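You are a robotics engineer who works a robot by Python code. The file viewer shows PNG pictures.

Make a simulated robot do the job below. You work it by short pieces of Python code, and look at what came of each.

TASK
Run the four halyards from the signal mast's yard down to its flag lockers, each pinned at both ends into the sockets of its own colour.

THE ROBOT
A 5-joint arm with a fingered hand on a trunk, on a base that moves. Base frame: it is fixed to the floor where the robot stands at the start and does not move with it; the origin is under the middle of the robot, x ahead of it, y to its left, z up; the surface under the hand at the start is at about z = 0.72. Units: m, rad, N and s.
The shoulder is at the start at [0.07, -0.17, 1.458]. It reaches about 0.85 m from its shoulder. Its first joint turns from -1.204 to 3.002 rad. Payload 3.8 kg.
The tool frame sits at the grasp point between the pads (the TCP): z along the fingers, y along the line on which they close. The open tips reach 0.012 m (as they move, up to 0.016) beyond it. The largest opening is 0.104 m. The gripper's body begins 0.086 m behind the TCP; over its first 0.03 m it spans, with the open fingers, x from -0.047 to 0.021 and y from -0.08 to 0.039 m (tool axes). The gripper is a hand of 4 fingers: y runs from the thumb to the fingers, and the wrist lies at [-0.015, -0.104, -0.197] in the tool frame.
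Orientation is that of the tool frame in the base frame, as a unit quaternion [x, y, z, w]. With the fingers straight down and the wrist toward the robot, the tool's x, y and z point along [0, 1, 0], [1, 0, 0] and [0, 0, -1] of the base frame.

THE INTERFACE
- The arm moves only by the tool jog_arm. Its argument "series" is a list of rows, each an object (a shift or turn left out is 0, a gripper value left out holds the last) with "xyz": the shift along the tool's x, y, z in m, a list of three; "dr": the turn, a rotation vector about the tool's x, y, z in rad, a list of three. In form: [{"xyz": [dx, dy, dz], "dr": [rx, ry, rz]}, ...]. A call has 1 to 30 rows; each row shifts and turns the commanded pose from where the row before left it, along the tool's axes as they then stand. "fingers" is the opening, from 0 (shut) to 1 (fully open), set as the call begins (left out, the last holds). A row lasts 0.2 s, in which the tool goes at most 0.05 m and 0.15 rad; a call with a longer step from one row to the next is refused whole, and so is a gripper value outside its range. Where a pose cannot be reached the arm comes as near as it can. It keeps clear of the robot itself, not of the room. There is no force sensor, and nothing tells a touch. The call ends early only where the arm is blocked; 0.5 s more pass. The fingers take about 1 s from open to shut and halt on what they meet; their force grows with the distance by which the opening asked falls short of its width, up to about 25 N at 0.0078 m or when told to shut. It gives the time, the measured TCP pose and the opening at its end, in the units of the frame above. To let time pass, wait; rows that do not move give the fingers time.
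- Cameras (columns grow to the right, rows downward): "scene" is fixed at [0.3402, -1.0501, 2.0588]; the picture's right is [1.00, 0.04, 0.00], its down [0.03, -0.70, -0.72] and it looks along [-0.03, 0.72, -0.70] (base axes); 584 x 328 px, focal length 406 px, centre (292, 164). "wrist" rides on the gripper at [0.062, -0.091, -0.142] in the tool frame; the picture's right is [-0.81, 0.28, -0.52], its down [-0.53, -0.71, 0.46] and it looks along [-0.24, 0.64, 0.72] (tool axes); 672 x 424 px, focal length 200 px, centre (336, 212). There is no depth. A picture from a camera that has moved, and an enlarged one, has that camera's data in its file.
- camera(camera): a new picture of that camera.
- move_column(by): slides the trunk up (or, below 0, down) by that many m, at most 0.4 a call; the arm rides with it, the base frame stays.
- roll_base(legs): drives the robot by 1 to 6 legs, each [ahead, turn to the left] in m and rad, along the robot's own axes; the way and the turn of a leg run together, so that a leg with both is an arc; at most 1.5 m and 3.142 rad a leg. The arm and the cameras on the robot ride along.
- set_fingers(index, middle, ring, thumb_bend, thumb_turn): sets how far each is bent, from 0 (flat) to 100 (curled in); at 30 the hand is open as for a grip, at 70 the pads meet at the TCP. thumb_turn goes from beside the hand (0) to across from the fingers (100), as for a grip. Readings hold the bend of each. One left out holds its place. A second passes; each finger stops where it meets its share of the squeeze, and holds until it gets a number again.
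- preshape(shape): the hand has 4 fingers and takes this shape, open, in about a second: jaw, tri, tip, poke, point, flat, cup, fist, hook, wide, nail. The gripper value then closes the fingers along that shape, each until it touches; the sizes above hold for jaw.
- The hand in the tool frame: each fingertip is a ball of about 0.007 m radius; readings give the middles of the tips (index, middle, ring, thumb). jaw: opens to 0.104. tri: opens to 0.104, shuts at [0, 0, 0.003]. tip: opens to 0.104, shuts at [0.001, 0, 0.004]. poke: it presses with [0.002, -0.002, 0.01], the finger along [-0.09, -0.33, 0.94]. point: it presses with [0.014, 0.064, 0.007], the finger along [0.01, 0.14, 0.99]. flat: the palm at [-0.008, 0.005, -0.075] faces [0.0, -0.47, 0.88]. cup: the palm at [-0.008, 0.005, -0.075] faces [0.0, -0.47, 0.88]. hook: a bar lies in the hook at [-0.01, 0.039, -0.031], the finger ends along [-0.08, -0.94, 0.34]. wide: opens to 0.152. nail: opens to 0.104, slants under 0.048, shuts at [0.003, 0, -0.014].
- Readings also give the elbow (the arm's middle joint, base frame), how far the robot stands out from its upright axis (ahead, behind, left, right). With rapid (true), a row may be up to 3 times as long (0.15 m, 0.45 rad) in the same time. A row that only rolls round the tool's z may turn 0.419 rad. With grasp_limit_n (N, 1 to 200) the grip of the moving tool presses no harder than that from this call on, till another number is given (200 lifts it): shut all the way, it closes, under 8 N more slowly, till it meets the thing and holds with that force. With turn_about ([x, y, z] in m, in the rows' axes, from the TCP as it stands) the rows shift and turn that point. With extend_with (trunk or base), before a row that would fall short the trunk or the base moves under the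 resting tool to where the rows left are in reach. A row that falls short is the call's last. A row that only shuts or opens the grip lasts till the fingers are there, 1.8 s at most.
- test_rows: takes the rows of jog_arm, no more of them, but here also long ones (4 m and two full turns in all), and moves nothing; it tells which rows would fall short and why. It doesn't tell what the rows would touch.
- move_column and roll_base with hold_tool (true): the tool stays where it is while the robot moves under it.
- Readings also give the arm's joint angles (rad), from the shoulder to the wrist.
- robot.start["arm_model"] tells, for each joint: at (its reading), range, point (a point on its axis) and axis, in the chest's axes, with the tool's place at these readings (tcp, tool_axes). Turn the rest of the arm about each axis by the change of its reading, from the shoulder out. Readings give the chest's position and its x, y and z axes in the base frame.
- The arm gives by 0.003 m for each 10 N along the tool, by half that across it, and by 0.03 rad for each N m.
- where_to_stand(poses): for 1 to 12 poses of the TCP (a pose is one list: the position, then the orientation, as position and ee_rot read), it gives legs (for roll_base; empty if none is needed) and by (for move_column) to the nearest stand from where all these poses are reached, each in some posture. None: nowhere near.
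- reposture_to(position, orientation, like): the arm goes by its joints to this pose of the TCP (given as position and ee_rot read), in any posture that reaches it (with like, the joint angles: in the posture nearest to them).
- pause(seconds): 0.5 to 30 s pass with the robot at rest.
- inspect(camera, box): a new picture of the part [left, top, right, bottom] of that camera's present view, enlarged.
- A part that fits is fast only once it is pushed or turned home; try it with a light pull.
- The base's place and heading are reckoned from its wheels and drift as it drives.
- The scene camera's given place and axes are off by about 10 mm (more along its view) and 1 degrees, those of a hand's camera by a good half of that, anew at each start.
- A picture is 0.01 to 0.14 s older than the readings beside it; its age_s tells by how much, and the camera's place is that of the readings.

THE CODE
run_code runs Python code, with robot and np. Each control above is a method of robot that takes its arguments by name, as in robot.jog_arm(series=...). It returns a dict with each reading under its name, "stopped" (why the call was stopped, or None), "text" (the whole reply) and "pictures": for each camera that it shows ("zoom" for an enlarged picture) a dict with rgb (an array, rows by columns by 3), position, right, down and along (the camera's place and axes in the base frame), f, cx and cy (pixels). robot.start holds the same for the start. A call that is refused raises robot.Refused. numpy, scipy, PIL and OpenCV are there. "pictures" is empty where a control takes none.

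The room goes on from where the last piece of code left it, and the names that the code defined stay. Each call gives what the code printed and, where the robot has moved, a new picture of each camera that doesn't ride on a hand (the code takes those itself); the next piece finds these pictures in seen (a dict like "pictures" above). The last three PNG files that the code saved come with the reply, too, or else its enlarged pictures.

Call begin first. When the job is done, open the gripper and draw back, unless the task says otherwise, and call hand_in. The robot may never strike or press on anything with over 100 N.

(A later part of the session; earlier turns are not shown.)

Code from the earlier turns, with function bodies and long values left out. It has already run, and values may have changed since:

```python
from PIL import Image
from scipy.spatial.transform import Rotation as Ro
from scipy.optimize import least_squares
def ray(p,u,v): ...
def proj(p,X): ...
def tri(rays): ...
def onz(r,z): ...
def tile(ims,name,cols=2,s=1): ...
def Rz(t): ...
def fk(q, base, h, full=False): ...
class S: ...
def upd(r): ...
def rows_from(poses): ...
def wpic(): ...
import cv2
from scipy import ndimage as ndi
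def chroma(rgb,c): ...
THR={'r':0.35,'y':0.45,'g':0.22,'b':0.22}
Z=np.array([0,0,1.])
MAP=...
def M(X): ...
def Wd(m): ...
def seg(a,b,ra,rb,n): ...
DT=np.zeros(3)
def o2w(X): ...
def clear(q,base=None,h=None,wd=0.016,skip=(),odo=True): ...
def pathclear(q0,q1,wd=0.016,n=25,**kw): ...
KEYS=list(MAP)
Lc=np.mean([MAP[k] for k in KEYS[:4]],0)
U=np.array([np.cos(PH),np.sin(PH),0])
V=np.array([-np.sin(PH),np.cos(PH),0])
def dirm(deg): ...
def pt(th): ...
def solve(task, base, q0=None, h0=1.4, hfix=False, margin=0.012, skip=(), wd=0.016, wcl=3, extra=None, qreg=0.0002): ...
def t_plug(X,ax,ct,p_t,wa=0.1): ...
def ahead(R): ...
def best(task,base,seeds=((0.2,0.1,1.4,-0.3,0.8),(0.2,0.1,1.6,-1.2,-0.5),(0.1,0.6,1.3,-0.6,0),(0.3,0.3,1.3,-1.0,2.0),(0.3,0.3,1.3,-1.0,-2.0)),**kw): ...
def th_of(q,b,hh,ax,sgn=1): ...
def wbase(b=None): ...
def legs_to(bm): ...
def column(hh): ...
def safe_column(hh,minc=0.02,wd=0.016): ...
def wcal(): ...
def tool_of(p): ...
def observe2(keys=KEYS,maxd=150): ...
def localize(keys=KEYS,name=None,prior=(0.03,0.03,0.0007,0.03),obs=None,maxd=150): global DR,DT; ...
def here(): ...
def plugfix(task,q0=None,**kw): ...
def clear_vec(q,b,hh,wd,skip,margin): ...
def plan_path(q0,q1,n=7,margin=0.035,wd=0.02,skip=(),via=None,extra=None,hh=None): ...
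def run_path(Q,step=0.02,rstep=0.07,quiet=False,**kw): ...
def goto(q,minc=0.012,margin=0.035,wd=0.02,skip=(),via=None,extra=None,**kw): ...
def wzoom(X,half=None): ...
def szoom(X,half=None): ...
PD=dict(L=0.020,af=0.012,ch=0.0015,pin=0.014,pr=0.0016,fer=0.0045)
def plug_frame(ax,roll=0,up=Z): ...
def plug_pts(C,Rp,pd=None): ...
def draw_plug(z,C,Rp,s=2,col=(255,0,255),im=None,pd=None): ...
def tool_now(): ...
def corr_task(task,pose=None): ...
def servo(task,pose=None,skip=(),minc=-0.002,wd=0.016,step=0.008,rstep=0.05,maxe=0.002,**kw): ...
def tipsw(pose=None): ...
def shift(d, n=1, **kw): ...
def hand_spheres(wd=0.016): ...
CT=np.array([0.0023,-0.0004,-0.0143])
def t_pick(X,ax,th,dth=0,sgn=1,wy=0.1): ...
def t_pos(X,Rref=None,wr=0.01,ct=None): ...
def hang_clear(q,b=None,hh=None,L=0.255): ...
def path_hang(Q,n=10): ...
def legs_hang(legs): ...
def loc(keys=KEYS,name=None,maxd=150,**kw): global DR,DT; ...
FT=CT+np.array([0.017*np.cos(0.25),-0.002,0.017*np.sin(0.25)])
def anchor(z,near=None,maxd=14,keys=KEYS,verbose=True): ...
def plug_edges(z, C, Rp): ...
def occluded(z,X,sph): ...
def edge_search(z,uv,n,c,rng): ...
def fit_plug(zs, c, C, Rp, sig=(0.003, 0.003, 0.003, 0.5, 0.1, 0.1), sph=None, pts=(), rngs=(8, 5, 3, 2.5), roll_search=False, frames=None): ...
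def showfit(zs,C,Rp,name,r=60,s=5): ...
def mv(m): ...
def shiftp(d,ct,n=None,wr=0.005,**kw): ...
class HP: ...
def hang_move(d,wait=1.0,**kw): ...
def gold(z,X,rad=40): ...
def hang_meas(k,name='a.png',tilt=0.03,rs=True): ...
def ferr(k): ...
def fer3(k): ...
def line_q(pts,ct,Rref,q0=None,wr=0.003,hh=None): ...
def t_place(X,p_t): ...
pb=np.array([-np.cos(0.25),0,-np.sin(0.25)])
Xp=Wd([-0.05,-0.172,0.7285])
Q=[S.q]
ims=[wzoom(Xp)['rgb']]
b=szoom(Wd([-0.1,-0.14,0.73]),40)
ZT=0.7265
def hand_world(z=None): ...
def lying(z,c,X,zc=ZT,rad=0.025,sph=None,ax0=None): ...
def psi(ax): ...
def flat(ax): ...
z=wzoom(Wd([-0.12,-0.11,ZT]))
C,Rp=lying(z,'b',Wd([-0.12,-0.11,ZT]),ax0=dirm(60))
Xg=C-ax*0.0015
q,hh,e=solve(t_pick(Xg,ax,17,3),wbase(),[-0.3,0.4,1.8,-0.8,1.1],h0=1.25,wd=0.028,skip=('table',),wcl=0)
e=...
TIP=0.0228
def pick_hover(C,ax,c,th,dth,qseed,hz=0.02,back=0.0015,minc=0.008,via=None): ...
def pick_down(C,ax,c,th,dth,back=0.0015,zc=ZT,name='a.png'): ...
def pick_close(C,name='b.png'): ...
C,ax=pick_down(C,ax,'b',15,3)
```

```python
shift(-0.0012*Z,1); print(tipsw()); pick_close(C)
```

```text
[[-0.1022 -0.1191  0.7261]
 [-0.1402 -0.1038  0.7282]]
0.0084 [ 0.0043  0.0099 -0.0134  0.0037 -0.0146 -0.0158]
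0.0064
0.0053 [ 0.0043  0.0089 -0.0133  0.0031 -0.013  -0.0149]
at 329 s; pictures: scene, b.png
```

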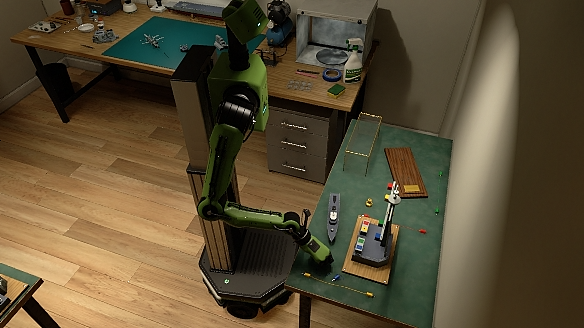

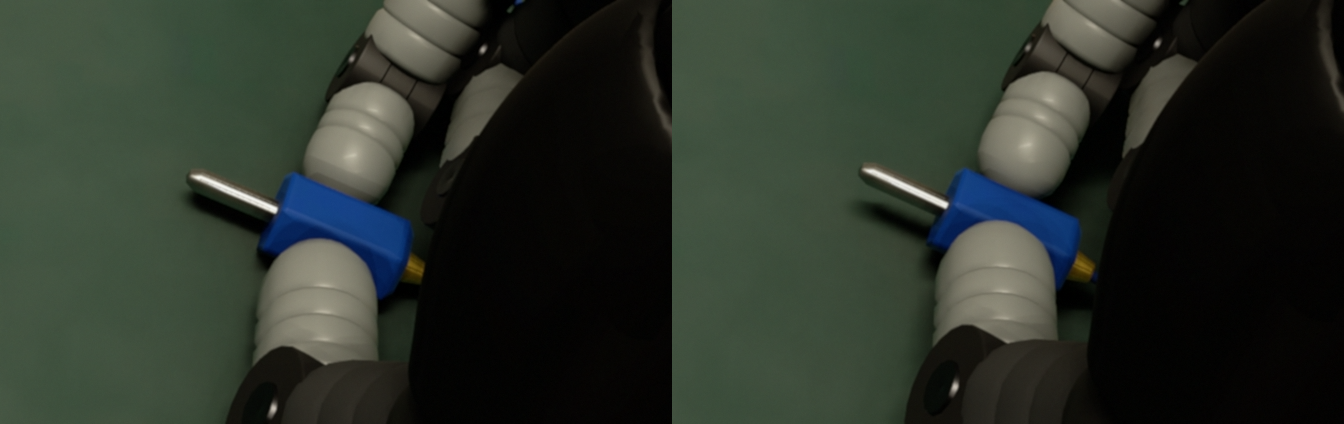

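```python
def set_held(th):
    global FT,PT
    PT=pt(th); FT=CT+np.array([0.001,-0.002,0])-PT*0.016
set_held(14)
R0=here()[1]
Q,E=line_q([Wd([-0.115,-0.12,0.77]),Wd([-0.08,-0.155,0.82])],FT,R0); print(E,[pathclear(a,b) for a,b in zip(Q[:-1],Q[1:])])
run_path(Q,step=0.01); safe_column(1.40); safe_column(1.44); safe_column(1.46); upd(robot.pause(seconds=2))
def t_hang(X,th=14,w=0.02):
    dn=np.array([-np.sin(np.radians(th)),0,np.cos(np.radians(th))])
    return lambda p,R:np.r_[p+R@FT-X,w*(R@dn+Z)]
def hang_path(ms,q0=None):
    Q=[S.q]
    for m in ms:
        q,_,e=plugfix(t_hang(Wd(m)),Q[-1]); print(q,round(e,4),pathclear(Q[-1],q),path_hang([Q[-1],q])); Q.append(q)
    return Q
Q=hang_path([[-0.07,-0.15,1.08],[-0.02,-0.08,1.08],[0,-0.06,1.07]])
a=szoom(Wd([-0.08,-0.15,0.8]),70); tile([a['rgb'],wpic()['rgb']],'a.png'); print(S.w)
```

```text
[0.0, 0.0] [(0.0096, 'table', 0), (0.0417, 'table', 10)]
at [-0.0706 -0.1424  0.8027] q err [-0.0015  0.0022 -0.0033  0.0067 -0.0042] h 1.2819 w 0.0053
[-0.076   0.5273  2.1296 -1.5809  1.3099] 0.0 (0.0879, 'Yb', 4) (0.0012, 'table')
[ 0.0878  0.3236  2.0082 -1.4861  0.9181] 0.0 (0.0825, 'uyard', 3) (0.0093, 'lockR')
[ 0.1384  0.2654  1.9192 -1.4231  0.8166] 0.0 (0.0565, 'mtop', 3) (0.0001, 'lockR')
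0.0053
at 339 s; pictures: scene, a.png
```

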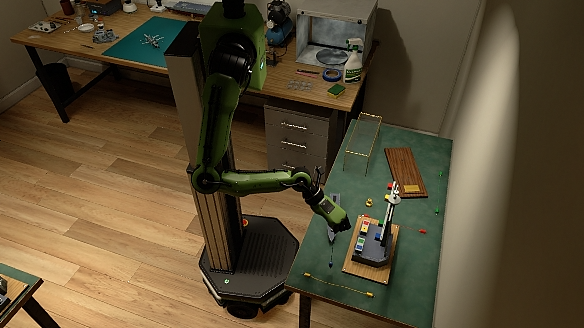

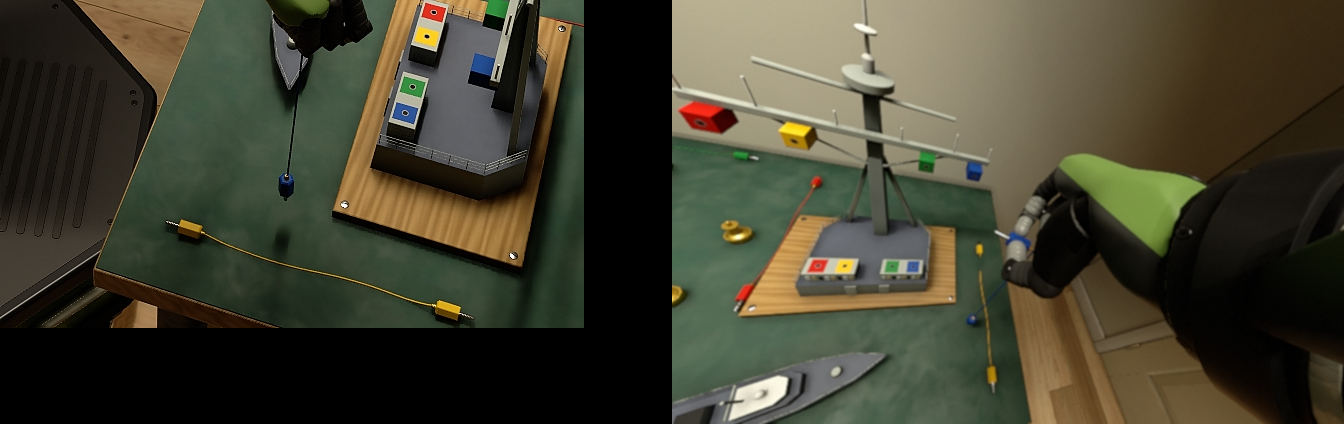

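```python
o=loc(); BLK=[anchor(wzoom(MAP[k]),MAP[k],keys=[k],verbose=False) for k in KEYS[4:]]
run_path(Q,step=0.01,rstep=0.04); upd(robot.pause(seconds=7))
def hang_align(k,z_end=0.003,tol=0.00045,n=6):
    p,R=tool_now(); HP.C=p+R@FT-Z*0.2245; HP.R=plug_frame(-Z)
    for i in range(n):
        off=hang_meas(k,tilt=0.006)
        if np.hypot(*off[:2])<tol and off[2]<z_end+0.002: return off
        assert np.hypot(*off[:2])<0.012 and -0.001<off[2]<0.05
        zt=z_end if np.hypot(*off[:2])<0.003 else 0.007
        hang_move([-off[0],-off[1],zt-off[2]],wait=7)
    return off
def hang_meas(k,name='a.png',tilt=0.006,rs=True):
    X=MAP[k]+Z*0.02; a=anchor(wzoom(X),MAP[k],verbose=False,maxd=22); b=szoom(X,24); b['cx']+=0.9*b['f']/4837; b['cy']+=0.1
    b=anchor(b,MAP[k],verbose=False,maxd=2.5)
    Xf=HP.C-HP.R[:,0]*0.0135; ga=gold(a,Xf,60); gb=gold(b,Xf,50)
    if ga is not None and gb is not None:
        F,e=tri([ray(a,*ga),ray(b,*gb)]); print('  ferrule',(M(F)-M(MAP[k]))*1000,np.round(e[0]*1000,2))
        if e[0]<0.001: HP.C=F+HP.R[:,0]*0.012
    else: print('  gold',ga,gb)
    HP.C,HP.R,cst=fit_plug([a,b],k[1],HP.C,plug_frame(-Z),sig=(0.001,0.001,0.001,0.5,tilt,tilt),roll_search=rs,rngs=(4,3,2.5)); HP.zs=[a,b]
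    off=M(HP.C+HP.R[:,0]*TIP)-M(MAP[k]); print('tip off mm',off*1000,'cost',round(cst,3),'anch',a['anch'],b['anch'])
    HP.ims=showfit([a,b],HP.C,HP.R,name); return off
off=hang_align('Lb')
```

```text
localize ['Lr', 'Ly', 'Lg', 'Lb', 'Yr', 'Yy', 'Yg', 'Yb'] shift [ 0.3005 -1.1511 -0.8144 -0.8373] res px [-0.  -0.1  0.1 -0.1  0.1 -0.2  0.5  0.2 -0.4 -0.4  0.  -0.3  0.2 -0.   0.3  0.5] base [-0.561   0.1029 11.3769]
at [ 0.0092 -0.0449  1.0551] q err [ 0.0016 -0.0004 -0.0012 -0.0009  0.0004] h 1.4594 w 0.0053
  ferrule [-3.2424 -3.8555 63.5044] 0.31
tip off mm [-2.3762 -3.8331 29.1888] cost 0.295 anch 3 1
  ferrule [ 1.8295  2.6819 40.9082] 0.11
tip off mm [2.5966 2.2978 6.4914] cost 0.199 anch 1 1
  ferrule [ 0.1758  1.1455 41.365 ] 0.17
tip off mm [0.7707 0.7016 6.6951] cost 0.237 anch 1 1
  ferrule [-0.9762  0.4602 38.1255] 0.1
tip off mm [-0.0819 -0.1011  3.8305] cost 0.246 anch 1 1
at 376 s; pictures: scene, a.png
```

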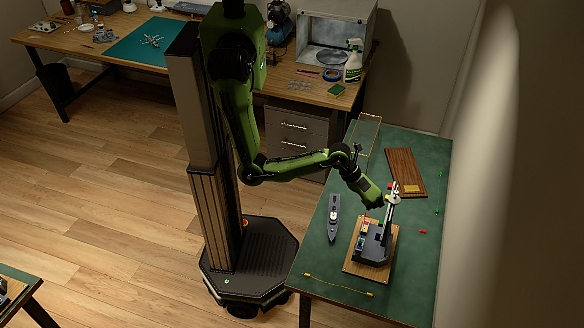

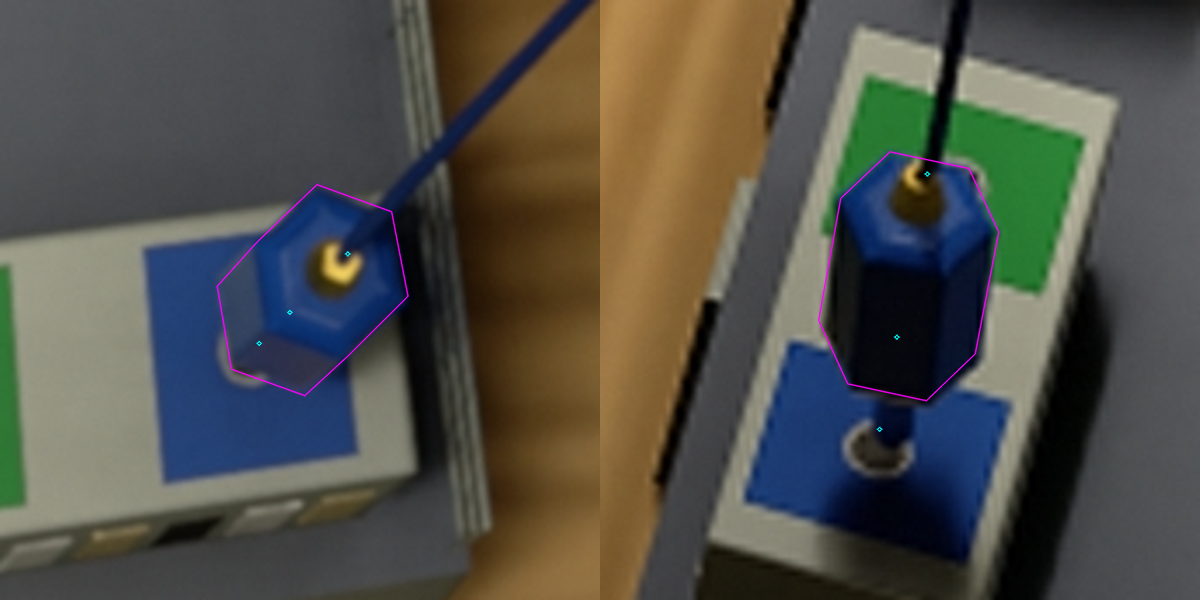

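```python
def hang_meas(k,name='a.png',tilt=0.05,rs=True):
    X=MAP[k]+Z*0.02; a=anchor(wzoom(X),MAP[k],verbose=False,maxd=22); b=szoom(X,24); b['cx']+=0.9*b['f']/4837; b['cy']+=0.1
    b=anchor(b,MAP[k],verbose=False,maxd=2.5)
    Xf=HP.C-HP.R[:,0]*0.0135; ga=gold(a,Xf,60); gb=gold(b,Xf,50); pts=[]
    if ga is not None and gb is not None:
        F,e=tri([ray(a,*ga),ray(b,*gb)]); print('  ferrule',(M(F)-M(MAP[k]))*1000,np.round(e[0]*1000,2))
        if e[0]<0.001: HP.C=F+HP.R[:,0]*0.0122; pts=[(a,-0.0122,ga,0.7),(b,-0.0122,gb,0.7)]
    else: print('  gold',ga,gb)
    HP.C,HP.R,cst=fit_plug([a,b],k[1],HP.C,plug_frame(HP.R[:,0]),sig=(0.0015,0.0015,0.001,0.5,tilt,tilt),roll_search=rs,rngs=(5,4,3,2.5),pts=pts); HP.zs=[a,b]
    off=M(HP.C+HP.R[:,0]*TIP)-M(MAP[k]); print('tip off mm',off*1000,'tilt',np.round([HP.R[:,0]@U,HP.R[:,0]@V],3),'cost',round(cst,3),'anch',a['anch'],b['anch'])
    HP.ims=showfit([a,b],HP.C,HP.R,name); return off
off=hang_meas('Lb'); ims=HP.ims
hang_move([-off[0]*0.8,-off[1]*0.8,0.002-off[2]],wait=7); off=hang_meas('Lb'); tile(ims+HP.ims,'a.png')
```

```text
ferrule [-0.9671  0.4297 38.0847] 0.11
tip off mm [ 1.2576 -0.5312  3.596 ] tilt [ 0.061 -0.021] cost 0.185 anch 1 1
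  ferrule [-1.9443  0.6828 36.9524] 0.05
tip off mm [ 0.0721 -0.8663  2.5501] tilt [ 0.057 -0.039] cost 0.151 anch 1 1
at 384 s; pictures: scene, a.png
```

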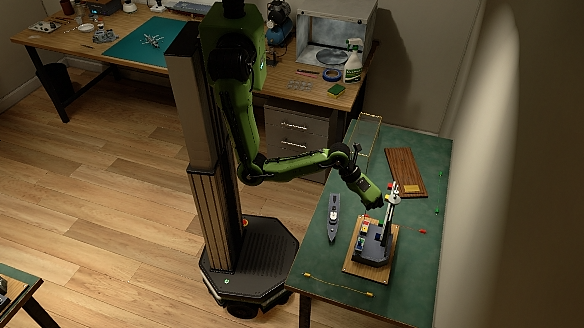

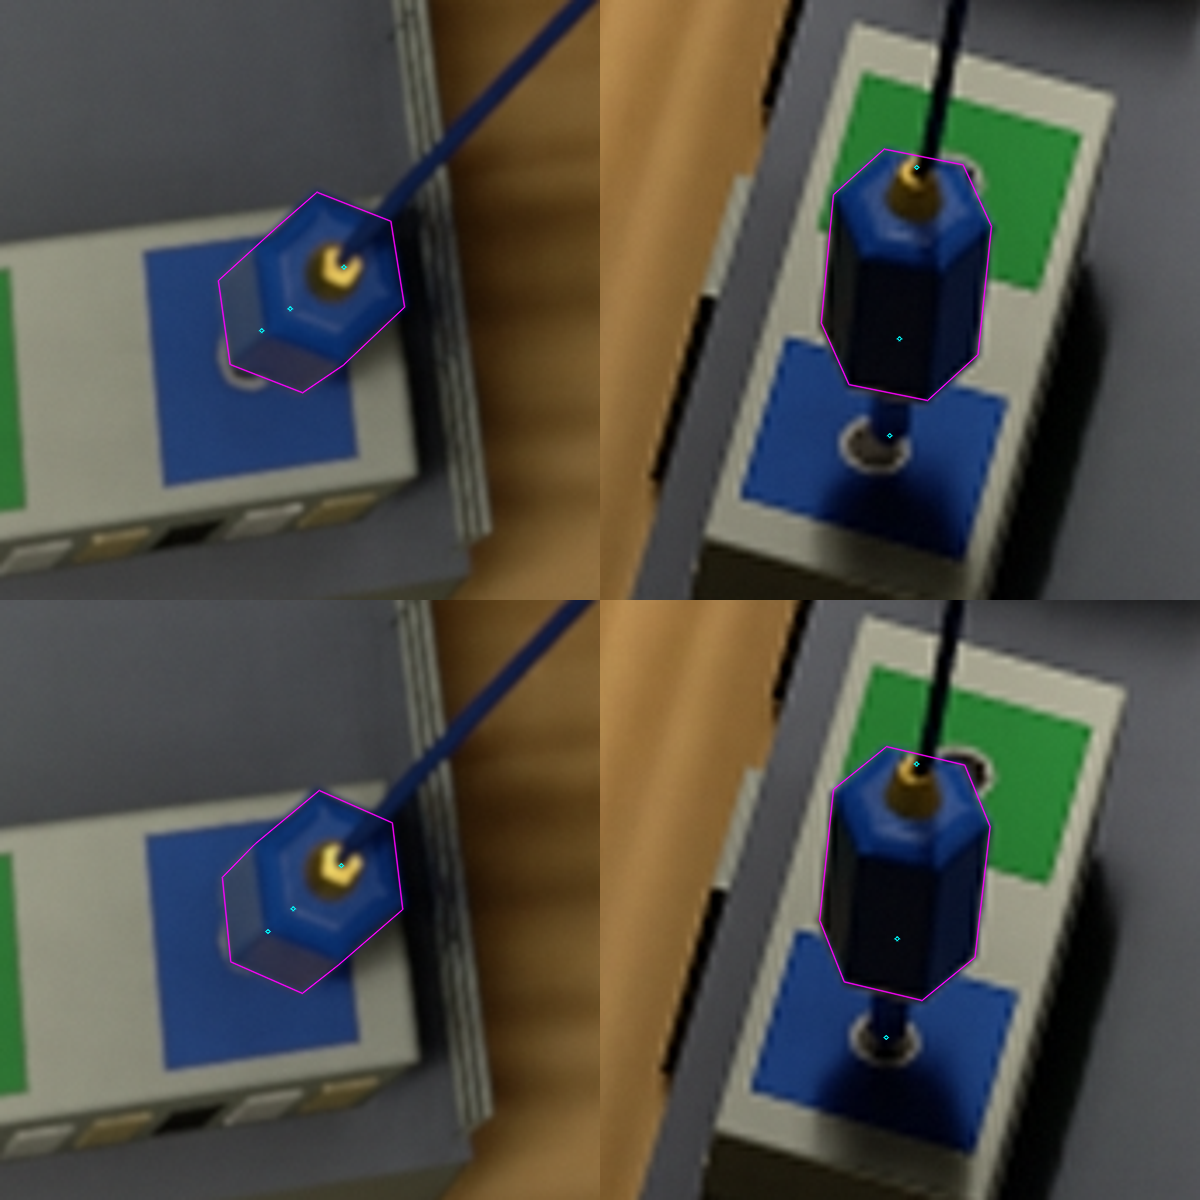

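```python
hang_move([0,0.0007,0],wait=5); off=hang_meas('Lb'); ims=HP.ims
hang_move([0,0,-0.007],wait=3,n=6); print(fer3('Lb'))
hang_move([0,0,-0.008],wait=2,n=4); print(fer3('Lb'))
def stand_meas(k,name='a.png'):
    X=MAP[k]+Z*0.02; a=anchor(wzoom(X),MAP[k],verbose=False,maxd=22); b=szoom(X,24); b['cx']+=0.9*b['f']/4837; b=anchor(b,MAP[k],verbose=False,maxd=2.5)
    Xf=MAP[k]+Z*0.03; ga=gold(a,Xf,60); gb=gold(b,Xf,50)
    F,e=tri([ray(a,*ga),ray(b,*gb)]); ax=MAP[k]-F; ax/=np.linalg.norm(ax); HP.C=F+ax*0.0122; HP.R=plug_frame(ax)
    return hang_meas(k,name)
off=stand_meas('Lb'); tile(ims+HP.ims,'a.png')
```

```text
ferrule [-1.9425  0.615  36.9933] 0.05
tip off mm [ 0.0521 -0.7576  2.5899] tilt [ 0.056 -0.035] cost 0.14 anch 1 1
(array([ 2.45, -4.67, 32.67]), 0.03)
(array([ 2.52, -4.61, 32.62]), 0.03)
  ferrule [ 2.5285 -4.6008 32.5977] 0.01
tip off mm [ 0.4755 -0.4483 -1.9565] tilt [-0.063  0.124] cost 0.164 anch 1 1
at 397 s; pictures: scene, a.png
```

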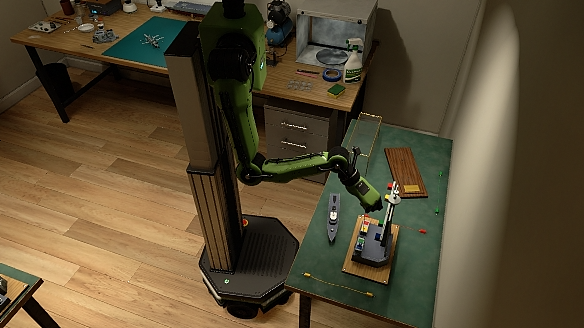

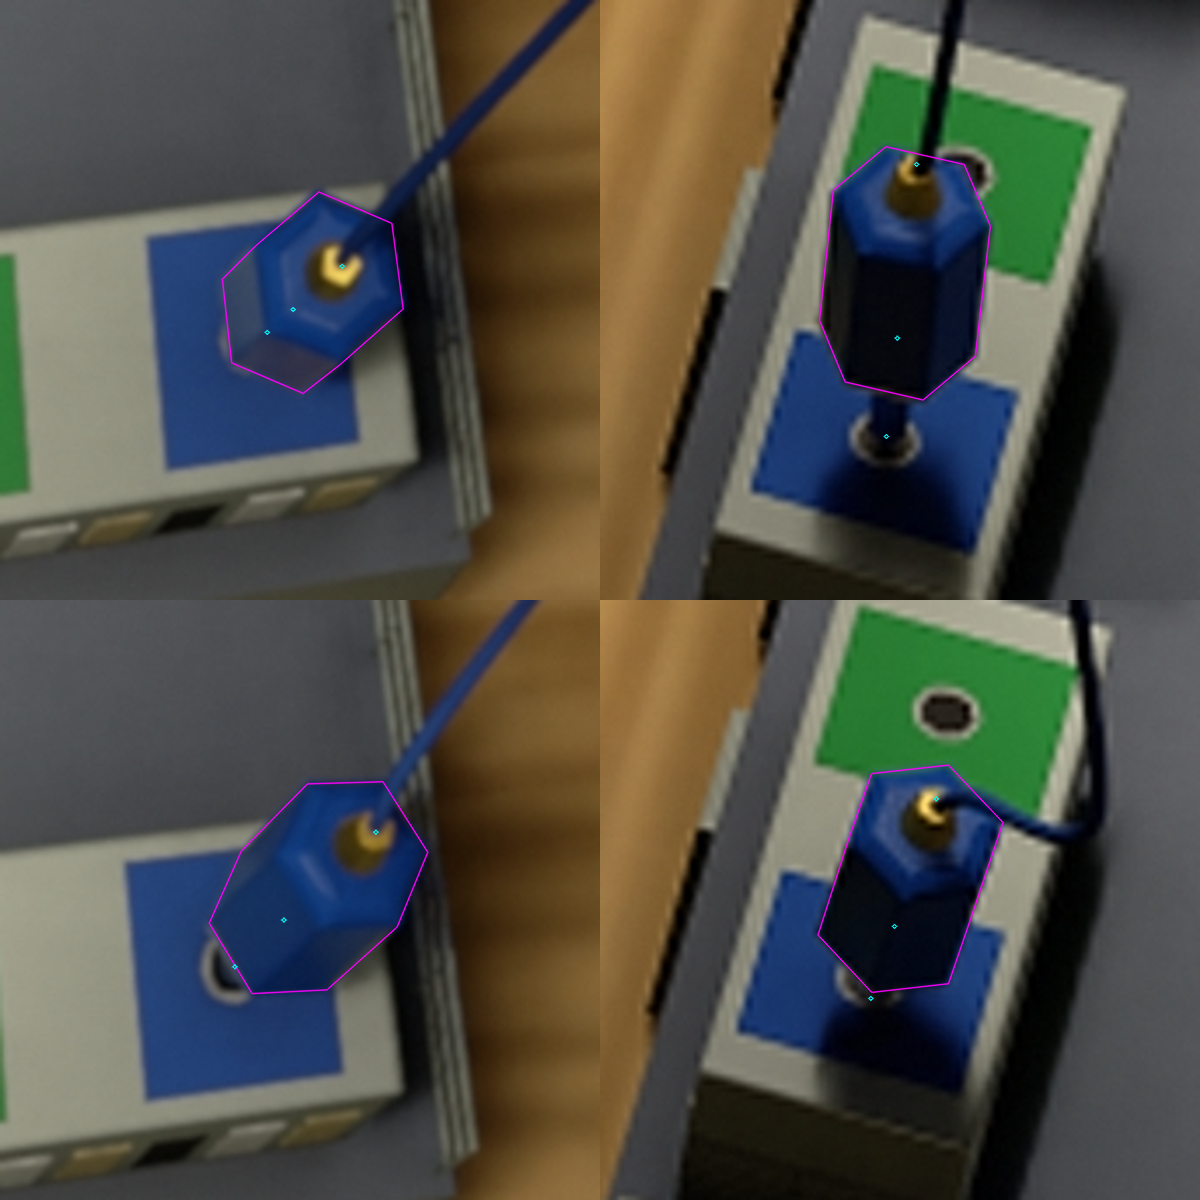

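```python
HELD=True
def body(q,base,h,wd=0.016):
    p,R,pts=fk(q,base,h,True); H=hand_spheres(wd)
    if HELD: H=np.r_[H,[np.r_[CT+PT*0.02,0.003],np.r_[CT+PT*0.005,0.006]]]
    arm=np.array(seg(pts[3],pts[2],.05,.058,7)[1:]+seg(pts[2],pts[1],.058,.065,5)[1:])
    return np.r_[H[:,:3]@R.T+p,arm[:,:3]],np.r_[H[:,3],arm[:,3]]
def tether(k,Lmax=0.185):
    A=MAP[k]+Z*0.035; p,R=here(); L0=np.linalg.norm(p+R@FT-A)
    def ex(q,t):
        p,R=fk(q,wbase(),S.h); F=p+R@FT; return np.array([10*max(np.linalg.norm(F-A)-max(Lmax,L0-0.05*t),0),10*max(0.945-F[2],0)])
    return ex
CH=CT+np.array([0.001,-0.0015,0.0])   # plug centre in the tool frame (first guess)
k='Yb'
def yard_pre(k,gap=0.012,seed=(0.3,0.29,1.34,-1.45,1.86)):
    q,_,e=plugfix(t_plug(MAP[k]-(TIP+gap)*U,U,CH,PT),seed); q2,_,e2=plugfix(t_plug(MAP[k]-0.009*U,U,CH,PT),q)
    print(q,e,clear(q,wd=0.009),ahead(fk(q,wbase(),S.h)[1]),'| seated',q2,e2,clear(q2,wd=0.009),clear(q2,wd=0.009,skip=(k,)),clear(q2,wd=0.02,skip=(k,))); return q
qp=yard_pre(k,0.02)
Q,c=plan_path(S.q,qp,n=9,margin=0.03,wd=0.009,extra=tether('Lb')); print(c)
for q in Q:
    p,R=fk(q,wbase(),S.h); F=p+R@FT; print(q,M(F),round(np.linalg.norm(F-MAP['Lb']-Z*0.035),3),clear(q,wd=0.009),M(Lc*[1,1,0]+R@PT))
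```

```text
[ 0.2262  0.303   1.4683 -1.5464  1.8451] 4.928471475144502e-08 (0.0208, 'Yb', 28) (-54, 71) | seated [ 0.3359  0.2945  1.3118 -1.4933  1.8167] 9.207667895598e-08 (-0.0114, 'Yb', 28) (0.0049, 'yard', 28) (0.0049, 'yard', 28)
(0.0208, 'Yb', 28)
[ 0.096  0.248  1.824 -1.286  0.82 ] [-0.0026 -0.0571  1.0289] 0.201 (0.0315, 'uyard', 4) [0.4582 0.8887 0.0133]
[ 0.0988  0.2635  1.8106 -1.3353  0.9649] [-0.0075 -0.0655  1.0229] 0.195 (0.0302, 'uyard', 4) [0.5727 0.8185 0.0461]
[ 0.1016  0.276   1.7806 -1.3776  1.1013] [-0.0131 -0.0748  1.012 ] 0.185 (0.0303, 'ant-0.08', 4) [0.6783 0.7325 0.0579]
[ 0.1069  0.2837  1.7503 -1.4177  1.2225] [-0.0182 -0.0821  1.0022] 0.177 (0.0301, 'ant-0.12', 4) [0.7657 0.6406 0.0577]
[ 0.1209  0.2946  1.7214 -1.4462  1.3281] [-0.0172 -0.0902  0.9983] 0.174 (0.03, 'ant-0.12', 4) [0.8324 0.5509 0.0609]
[ 0.1358  0.3056  1.6927 -1.4754  1.4278] [-0.0162 -0.0986  0.9952] 0.173 (0.0304, 'Yb', 4) [0.8873 0.4575 0.0586]
[ 0.1496  0.3055  1.6488 -1.4948  1.5168] [-0.0173 -0.1032  0.9858] 0.165 (0.0303, 'Yb', 3) [0.9295 0.366  0.0458]
[ 0.1656  0.3028  1.6032 -1.5061  1.5984] [-0.0167 -0.1062  0.9773] 0.157 (0.0304, 'Yb', 28) [0.9597 0.2789 0.0356]
[ 0.1816  0.3005  1.5564 -1.5226  1.675 ] [-0.0178 -0.1098  0.9682] 0.15 (0.0281, 'Yb', 28) [0.9813 0.1918 0.0148]
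[ 0.2031  0.3014  1.512  -1.5346  1.7591] [-0.0149 -0.1141  0.9633] 0.147 (0.0245, 'Yb', 28) [0.9952 0.0973 0.0064]
[ 0.2262  0.303   1.4683 -1.5464  1.8451] [-0.0112 -0.1188  0.9597] 0.145 (0.0208, 'Yb', 28) [ 1. -0. -0.]
at 397 s; pictures: none, as the robot has not moved
```

```python
run_path(Q,step=0.006,rstep=0.04); upd(robot.pause(seconds=1))
Xm=MAP[k]-0.02*U
a=wzoom(Xm); b=szoom(Xm,24); Cw=a['tp']+a['tR']@CH; Rw=plug_frame(a['tR']@PT)
tile([draw_plug(a,Cw,Rw),draw_plug(b,Cw,Rw)],'a.png',cols=1); tile([wpic()['rgb'],szoom(MAP['Lb']+0.08*Z,50)['rgb']],'b.png')
```

```text
at [ 0.006  -0.1152  0.9441] q err [ 0.0008  0.001  -0.0043  0.0014 -0.0021] h 1.4594 w 0.005
at 406 s; pictures: scene, a.png, b.png
```

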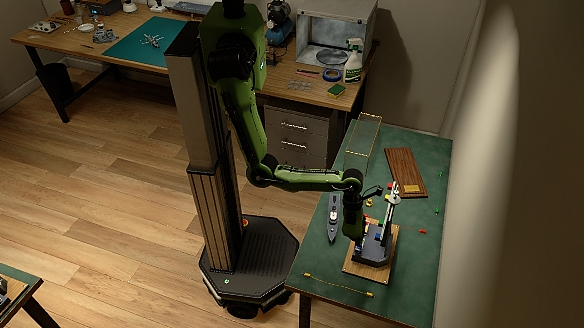

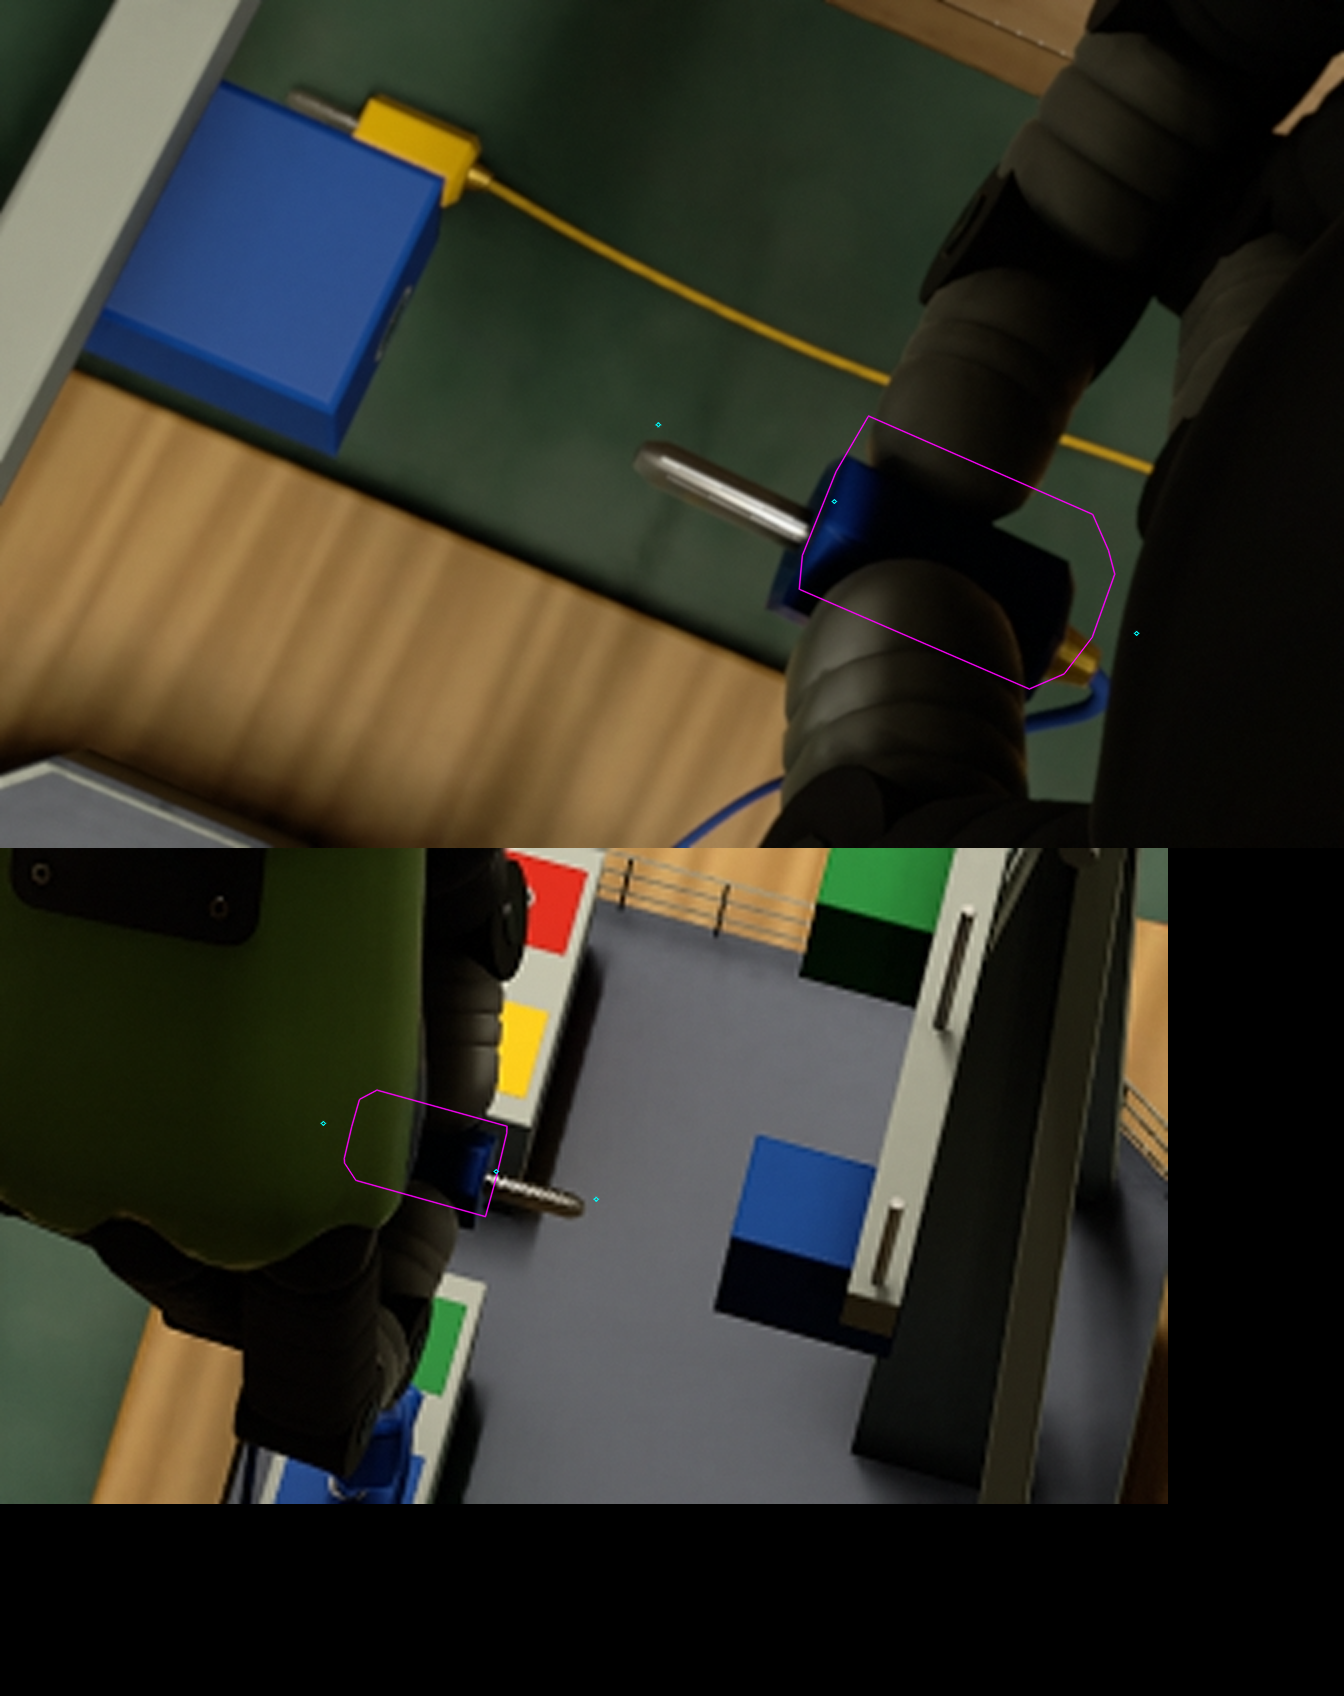

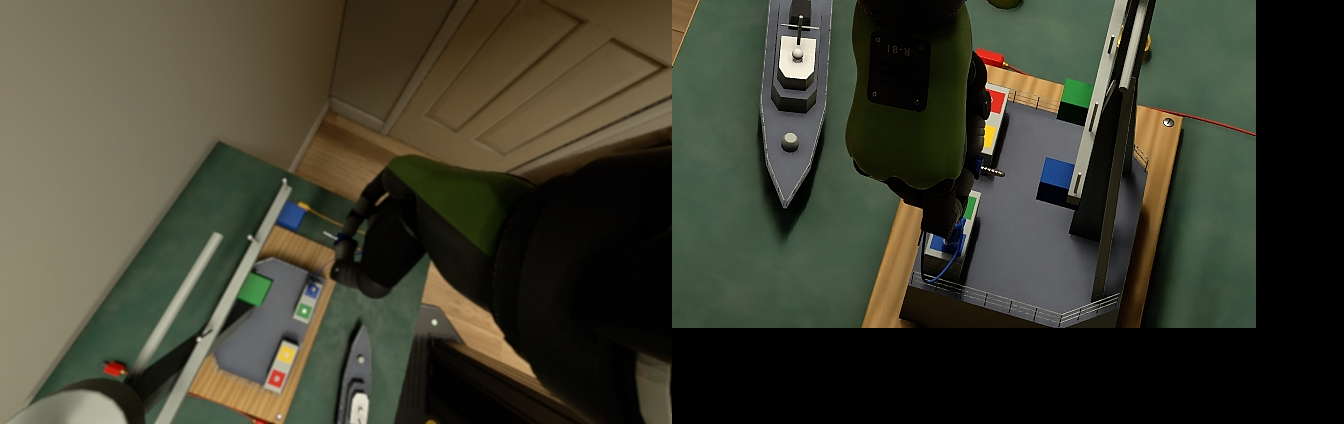

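```python
BD=dict(w=0.009,t=0.009,b=0.009,d=0.015)
def block_pts(k,bd=None):
    bd=bd or BD; return np.array([MAP[k]+U*du+V*sv_*bd['w']+Z*dz for du in (0,bd['d']) for sv_ in (-1,1) for dz in (-bd['b'],bd['t'])])
def block_edges(z,k,bd=None):
    P=block_pts(k,bd); uv=proj(z,P); idx=cv2.convexHull(uv.astype(np.float32),returnPoints=False)[:,0]; out=[];cen=uv.mean(0)
    for i,j in zip(idx,np.roll(idx,-1)):
        if i>=4 and j>=4: continue
        d=uv[j]-uv[i];L=np.linalg.norm(d)
        if L<4: continue
        n=np.array([d[1],-d[0]])/L; n*=np.sign(n@(uv[i]-cen)); m=max(2,int(L/3))
        for t in np.linspace(0.12,0.88,m):
            if (i>=4 and t<0.4) or (j>=4 and t>0.6): continue
            out.append((i,j,t,n))
    I=np.array([o[0] for o in out]);J=np.array([o[1] for o in out]);T_=np.array([o[2] for o in out])[:,None];N=np.array([o[3] for o in out]); return I,J,T_,N
def fit_bd(zs,ks):
    v=np.array([BD['w'],BD['t'],BD['b']]); mk=lambda v:dict(w=v[0],t=v[1],b=v[2],d=BD['d'])
    for rng in (8,4,3):
        data=[]
        for z,k in zip(zs,ks):
            I,J,T_,N=block_edges(z,k,mk(v)); P=block_pts(k,mk(v)); uv=proj(z,P[I]*(1-T_)+P[J]*T_); d,st=edge_search(z,uv,N,k[1],rng); data.append((z,k,I,J,T_,N,uv+N*d[:,None],np.minimum(st/4,1)))
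        def f(v):
            o=[]
            for z,k,I,J,T_,N,t,w in data:
                P=block_pts(k,mk(v)); o.append(((proj(z,P[I]*(1-T_)+P[J]*T_)-t)*N).sum(1)*w)
            return np.concatenate(o)
        s=least_squares(f,v,loss='cauchy',f_scale=0.7,x_scale=1e-3); v=s.x
    return v,np.median(abs(s.fun))
print([z['anch'] for z in BLK])
for z,kk in zip(BLK,KEYS[4:]): print(kk,fit_bd([z],[kk]))
v,_=fit_bd(BLK,KEYS[4:]); BD.update(w=v[0],t=v[1],b=v[2]); print(BD)
def anchor_block(z,k,rngs=(12,6,3),sph=None):
    q=dict(z); o=np.zeros(2)
    for rng in rngs:
        q['cx'],q['cy']=z['cx']+o[0],z['cy']+o[1]; I,J,T_,N=block_edges(q,k); P=block_pts(k); X=P[I]*(1-T_)+P[J]*T_; uv=proj(q,X); d,st=edge_search(q,uv,N,k[1],rng); w=np.minimum(st/4,1)*~occluded(q,X,sph)
        s=least_squares(lambda e:np.r_[(N@e-d)*w,0.05*(o+e)],np.zeros(2),loss='cauchy',f_scale=max(0.7,rng/4)); o=o+s.x
    q['cx'],q['cy']=z['cx']+o[0],z['cy']+o[1]; q['off']=o; q['res']=float(np.median(abs(s.fun))); return q
def draw_block(z,k,im,s):
    P=proj(z,block_pts(k))*s; I=lambda p:(int(round(p[0]*8-4)),int(round(p[1]*8-4)))
    for i,j in ((0,1),(1,3),(3,2),(2,0),(0,4),(1,5),(2,6),(3,7)): cv2.line(im,I(P[i]),I(P[j]),(255,255,0),1,cv2.LINE_AA,3)
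    cv2.circle(im,I(proj(z,MAP[k])*s),16,(255,0,0),1,cv2.LINE_AA,3); return im
def view(z,X,half,size=800):
    c=proj(z,X); rr=int(z['f']*half/((X-z['position'])@z['along'])); ry=int(rr*0.6); x0=int(c[0])-rr;y0=int(c[1])-ry; kk=size/(2*rr)
    q={a:b for a,b in z.items() if a not in('feat','featc')}; q['rgb']=np.array(Image.fromarray(z['rgb']).crop((x0,y0,x0+2*rr,y0+2*ry)).resize((size,int(round(2*ry*kk))),Image.BICUBIC)); q['f']=z['f']*kk; q['cx']=(z['cx']-x0)*kk; q['cy']=(z['cy']-y0)*kk
    return q
def brighten(im,g=0.7): return (255*(im/255.)**g).astype(np.uint8)
a2=anchor_block(a,k); b2=anchor_block(b,k,(5,3,2)); print(a2['off'],a2['res'],b2['off'],b2['res'])
va=view(a2,Xm,0.035,1200); vb=view(b2,Xm,0.035,1200)
Image.fromarray(draw_block(va,k,brighten(va['rgb']),1)).save('a.png'); Image.fromarray(draw_block(vb,k,brighten(vb['rgb']),1)).save('b.png')
```

```text
[1, 1, 1, 1]
Yr (array([0.0085, 0.0088, 0.0079]), np.float64(0.04947259364667879))
Yy (array([0.0087, 0.0088, 0.008 ]), np.float64(0.05848960772100372))
Yg (array([0.0087, 0.0117, 0.0078]), np.float64(0.21384508590647802))
Yb (array([0.0086, 0.0092, 0.0078]), np.float64(0.07129947594731616))
{'w': np.float64(0.008649665175321612), 't': np.float64(0.008654664793900067), 'b': np.float64(0.007906589067180295), 'd': 0.015}
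[-8.5967 -9.0014] 0.982077497706737 [-0.8687  0.1353] 0.3607827089811064
at 406 s; pictures: a.png, b.png
```

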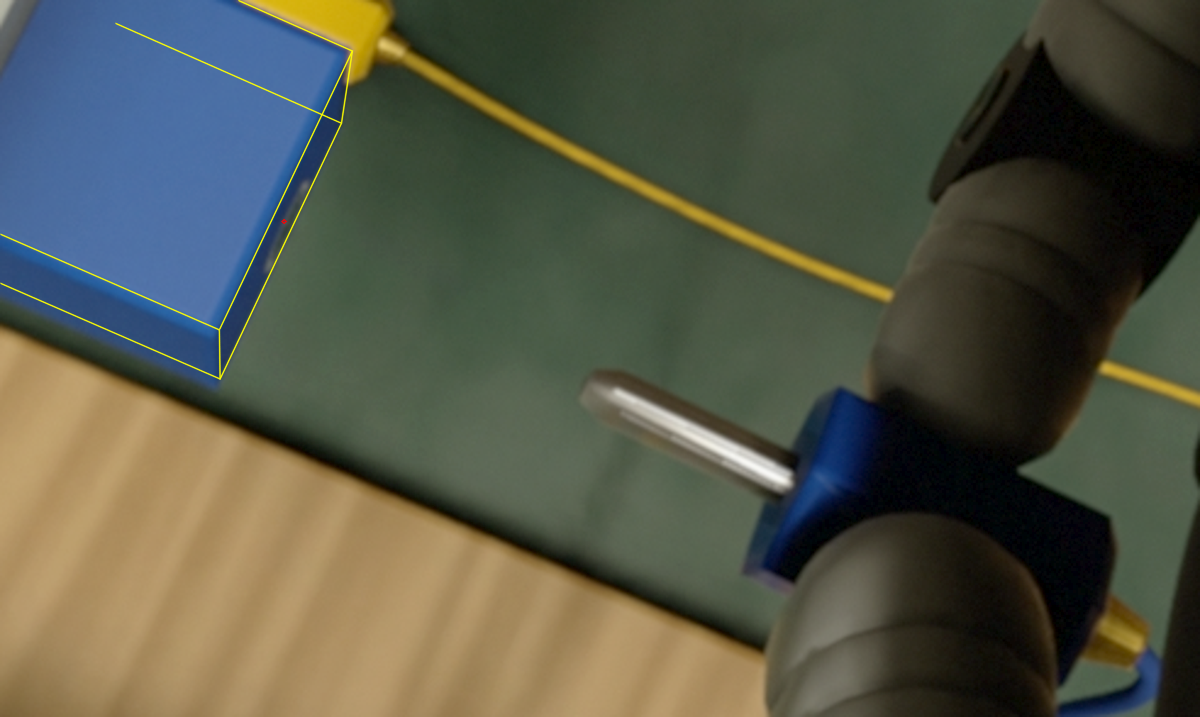

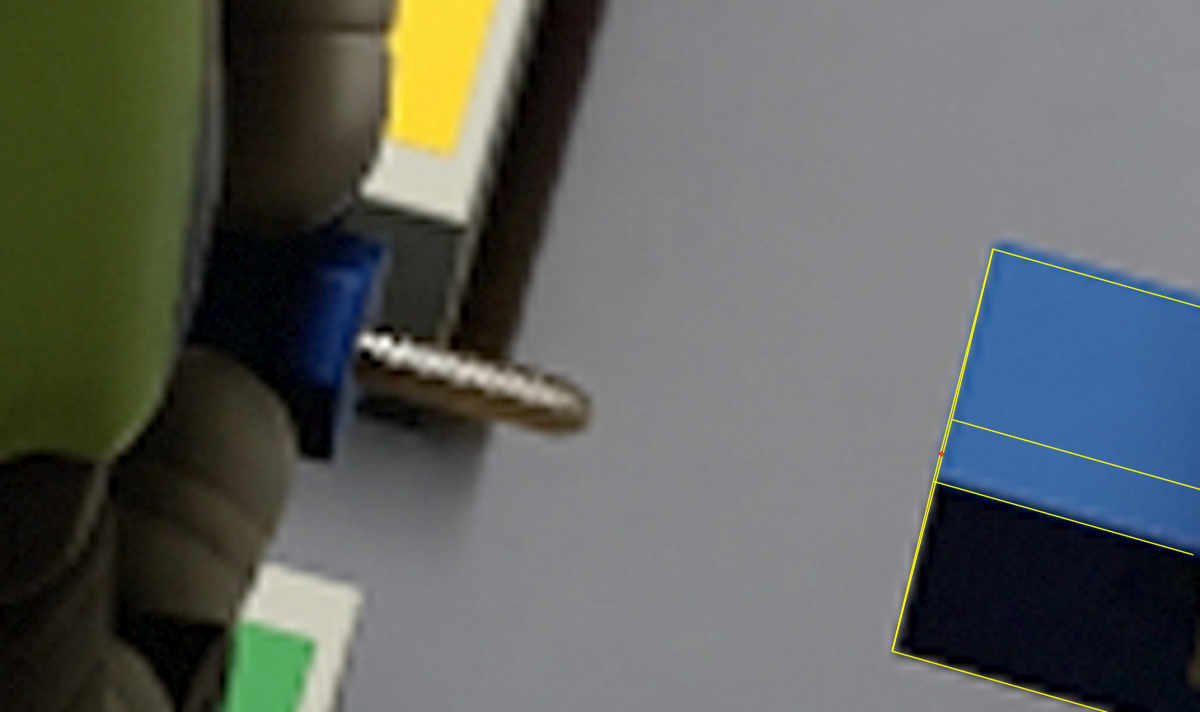

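```python
BD.update(w=0.009,t=0.009,b=0.009)
def yard_pics(k):
    Xm=MAP[k]-0.012*U; a=wzoom(Xm); b=szoom(Xm,24); sph=hand_world(a)
    a=anchor_block(a,k,sph=sph); b=anchor_block(b,k,(4,3,2),sph=sph); print('  block off',np.round(a['off'],1),round(a['res'],2),np.round(b['off'],1),round(b['res'],2)); return a,b
def unview(v,z,uv): return np.array([z['cx'],z['cy']])+(np.array(uv)-[v['cx'],v['cy']])*z['f']/v['f']
def held_fit(a,b,pa,pb,C0,ax0):
    # pa,pb: {s along the axis: uv}
    def pose(v): ax=ax0+np.cross(v[3:],ax0); return C0+v[:3],ax/np.linalg.norm(ax)
    def f(v):
        C,ax=pose(v); return np.concatenate([(proj(z,C+ax*s)-uv)/sg for z,pp,sg in((a,pa,0.8),(b,pb,0.8)) for s,uv in pp.items()]+[v[3:]/0.3])
    s=least_squares(f,np.zeros(6),x_scale=1e-3); C,ax=pose(s.x); print('  res',np.round(s.fun[:-3]*0.8,1)); return C,ax
pa={TIP:unview(va,a2,(583,388)),0.009:unview(va,a2,(789,479)),-0.015:unview(va,a2,(1143,650))}
pb={TIP:unview(vb,b2,(591,411)),0.009:unview(vb,b2,(355,357))}
a3=anchor_block(a,k); b3=anchor_block(b,k,(4,3,2)); print(a3['off'],a3['res'],b3['off'],b3['res'])
Cw,axw=held_fit(a3,b3,pa,pb,a['tp']+a['tR']@CH,a['tR']@PT)
print('tip-hole',(M(Cw+axw*TIP)-M(MAP[k]))*1000,'axis',M(Lc*[1,1,0]+axw))
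def true_tool(z):
    # tool pose consistent with the anchored wrist picture (offset put down to a sideways shift of the camera)
    D=(MAP[k]-z['position'])@z['along']; return z['tp']-(z['right']*z['off'][0]+z['down']*z['off'][1])*D/z['f'],z['tR']
p,R=true_tool(a3); CH=R.T@(Cw-p); PT=R.T@axw; FT=CH-PT*0.017; print(CH,PT,S.tips[[0,3]].mean(0))
```

```text
[-9.9304 -7.0476] 0.3862655556176372 [-0.6022 -0.7794] 0.3524919002592398
  res [ 0.1 -0.8  0.   1.4 -0.6 -1.  -0.8  1.  -0.1 -1.7]
tip-hole [-20.0352   0.2119  -6.3392] axis [ 0.9996 -0.0201  0.022 ]
[ 0.0021 -0.0015 -0.0079] [0.9767 0.0139 0.214 ] [ 0.0036 -0.0027 -0.014 ]
at 406 s; pictures: none, as the robot has not moved
```

```python
def draw_all(z,k,Cw,axw,X=None,half=0.035,size=900,tips=None):
    v=view(z,MAP[k]-0.018*U if X is None else X,half,size); im=brighten(v['rgb'],0.6); draw_block(v,k,im,1)
    I=lambda p:(int(round(p[0]*8-4)),int(round(p[1]*8-4)))
    for s in (TIP,0.009,-0.015): cv2.circle(im,I(proj(v,Cw+axw*s)),20,(0,255,255),1,cv2.LINE_AA,3)
    cv2.line(im,I(proj(v,Cw+axw*TIP)),I(proj(v,Cw+axw*(TIP+0.022))),(0,255,255),1,cv2.LINE_AA,3)
    if tips is not None:
        for X_ in tips: cv2.circle(im,I(proj(v,X_)),int(8*0.007*v['f']/((X_-v['position'])@v['along'])),(255,0,255),1,cv2.LINE_AA,3)
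    return im
tw=S.tips[[0,3]]@R.T+p
tile([draw_all(a3,k,Cw,axw,tips=tw,half=0.045),draw_all(b3,k,Cw,axw,tips=tw,half=0.045)],'a.png',cols=1)
print(M(tw),M(p),M(o2w(S.p)),DT,M(here()[0]))
```

```text
[[ 0.0051 -0.1287  0.954 ]
 [ 0.0043 -0.1108  0.9637]] [ 0.0046 -0.1168  0.9445] [ 0.006  -0.1155  0.9442] [0.0004 0.0042 0.0008] [ 0.0049 -0.1164  0.9443]
at 406 s; pictures: a.png
```

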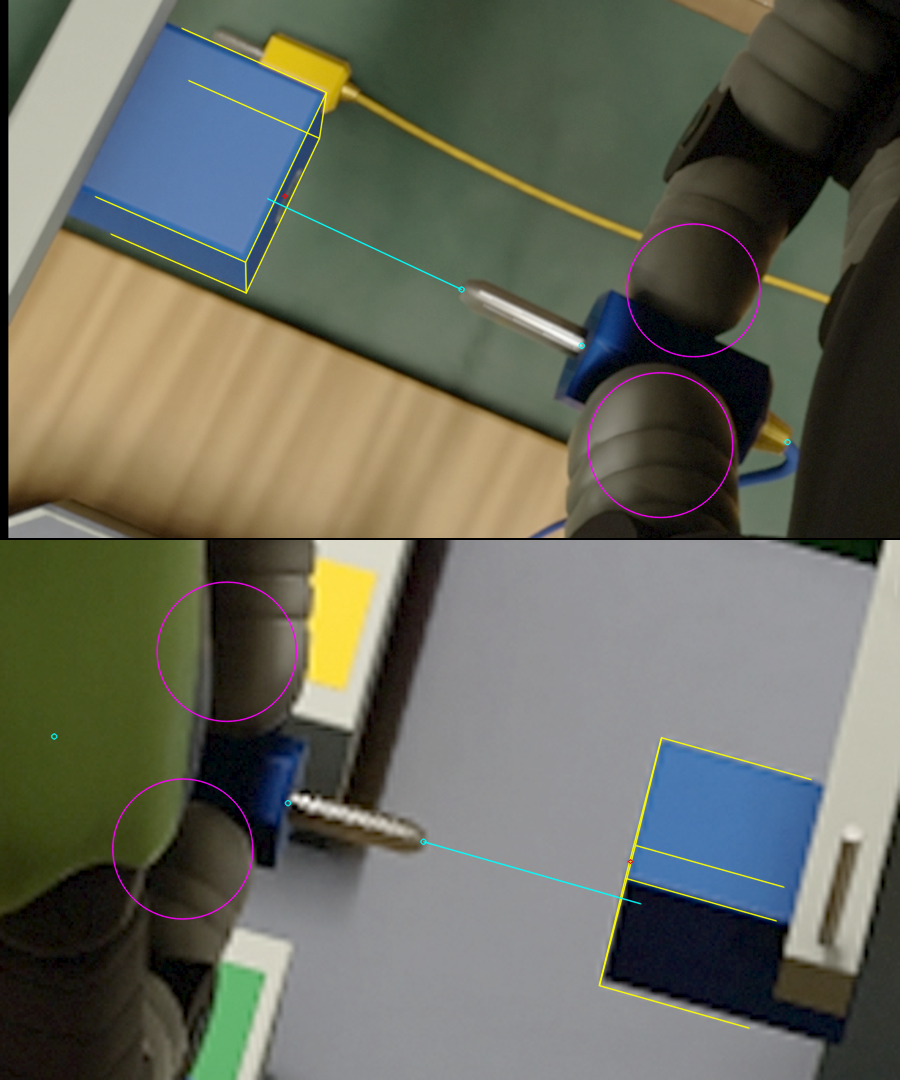

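```python
def yard_move(Cw,axw,Ct,axt=None,n=None,wa=0.1):
    # move so that the plug goes from its measured pose (Cw,axw) to (Ct,axt)
    axt=U if axt is None else axt
    p,R=here(); dp=Cw-(p+R@CH); dRr=Ro.align_vectors([axw],[R@PT])[0].as_matrix()
    q,_,e=plugfix(lambda p,R:np.r_[p+R@CH+dp-Ct,wa*(dRr@R@PT-axt)],qreg=1e-5); assert e<0.001,e
    n=n or max(1,int(np.ceil(np.linalg.norm(Ct-Cw)/0.003)))
    qs=[S.q+(q-S.q)*i/n for i in range(n+1)]
    r=upd(robot.jog_arm(series=rows_from([fk(x,S.base,S.h) for x in qs])))
    if 'out of reach' in r['text']: print(r['text'])
    return r
def yard_look(k,Cw,axw,name='a.png'):
    a,b=yard_pics(k); X=MAP[k]-0.008*U; global YA,YB,YVA,YVB
    YA,YB=a,b; YVA,YVB=view(a,X,0.022,1100),view(b,X,0.022,1100)
    tile([draw_all(a,k,Cw,axw,X,0.022,1100),draw_all(b,k,Cw,axw,X,0.022,1100)],name,cols=1); print('second picture starts at row',YVA['rgb'].shape[0],YVB['rgb'].shape[0])
Ct=MAP[k]-U*(TIP+0.006); yard_move(Cw,axw,Ct); Cw,axw=Ct,U.copy(); yard_look(k,Cw,axw); print(M(o2w(S.p)))
```

```text
block off [-9.  -7.3] 0.36 [-0.6 -0.7] 0.34
second picture starts at row 656 652
[ 0.0195 -0.1172  0.9504]
at 407 s; pictures: scene, a.png
```

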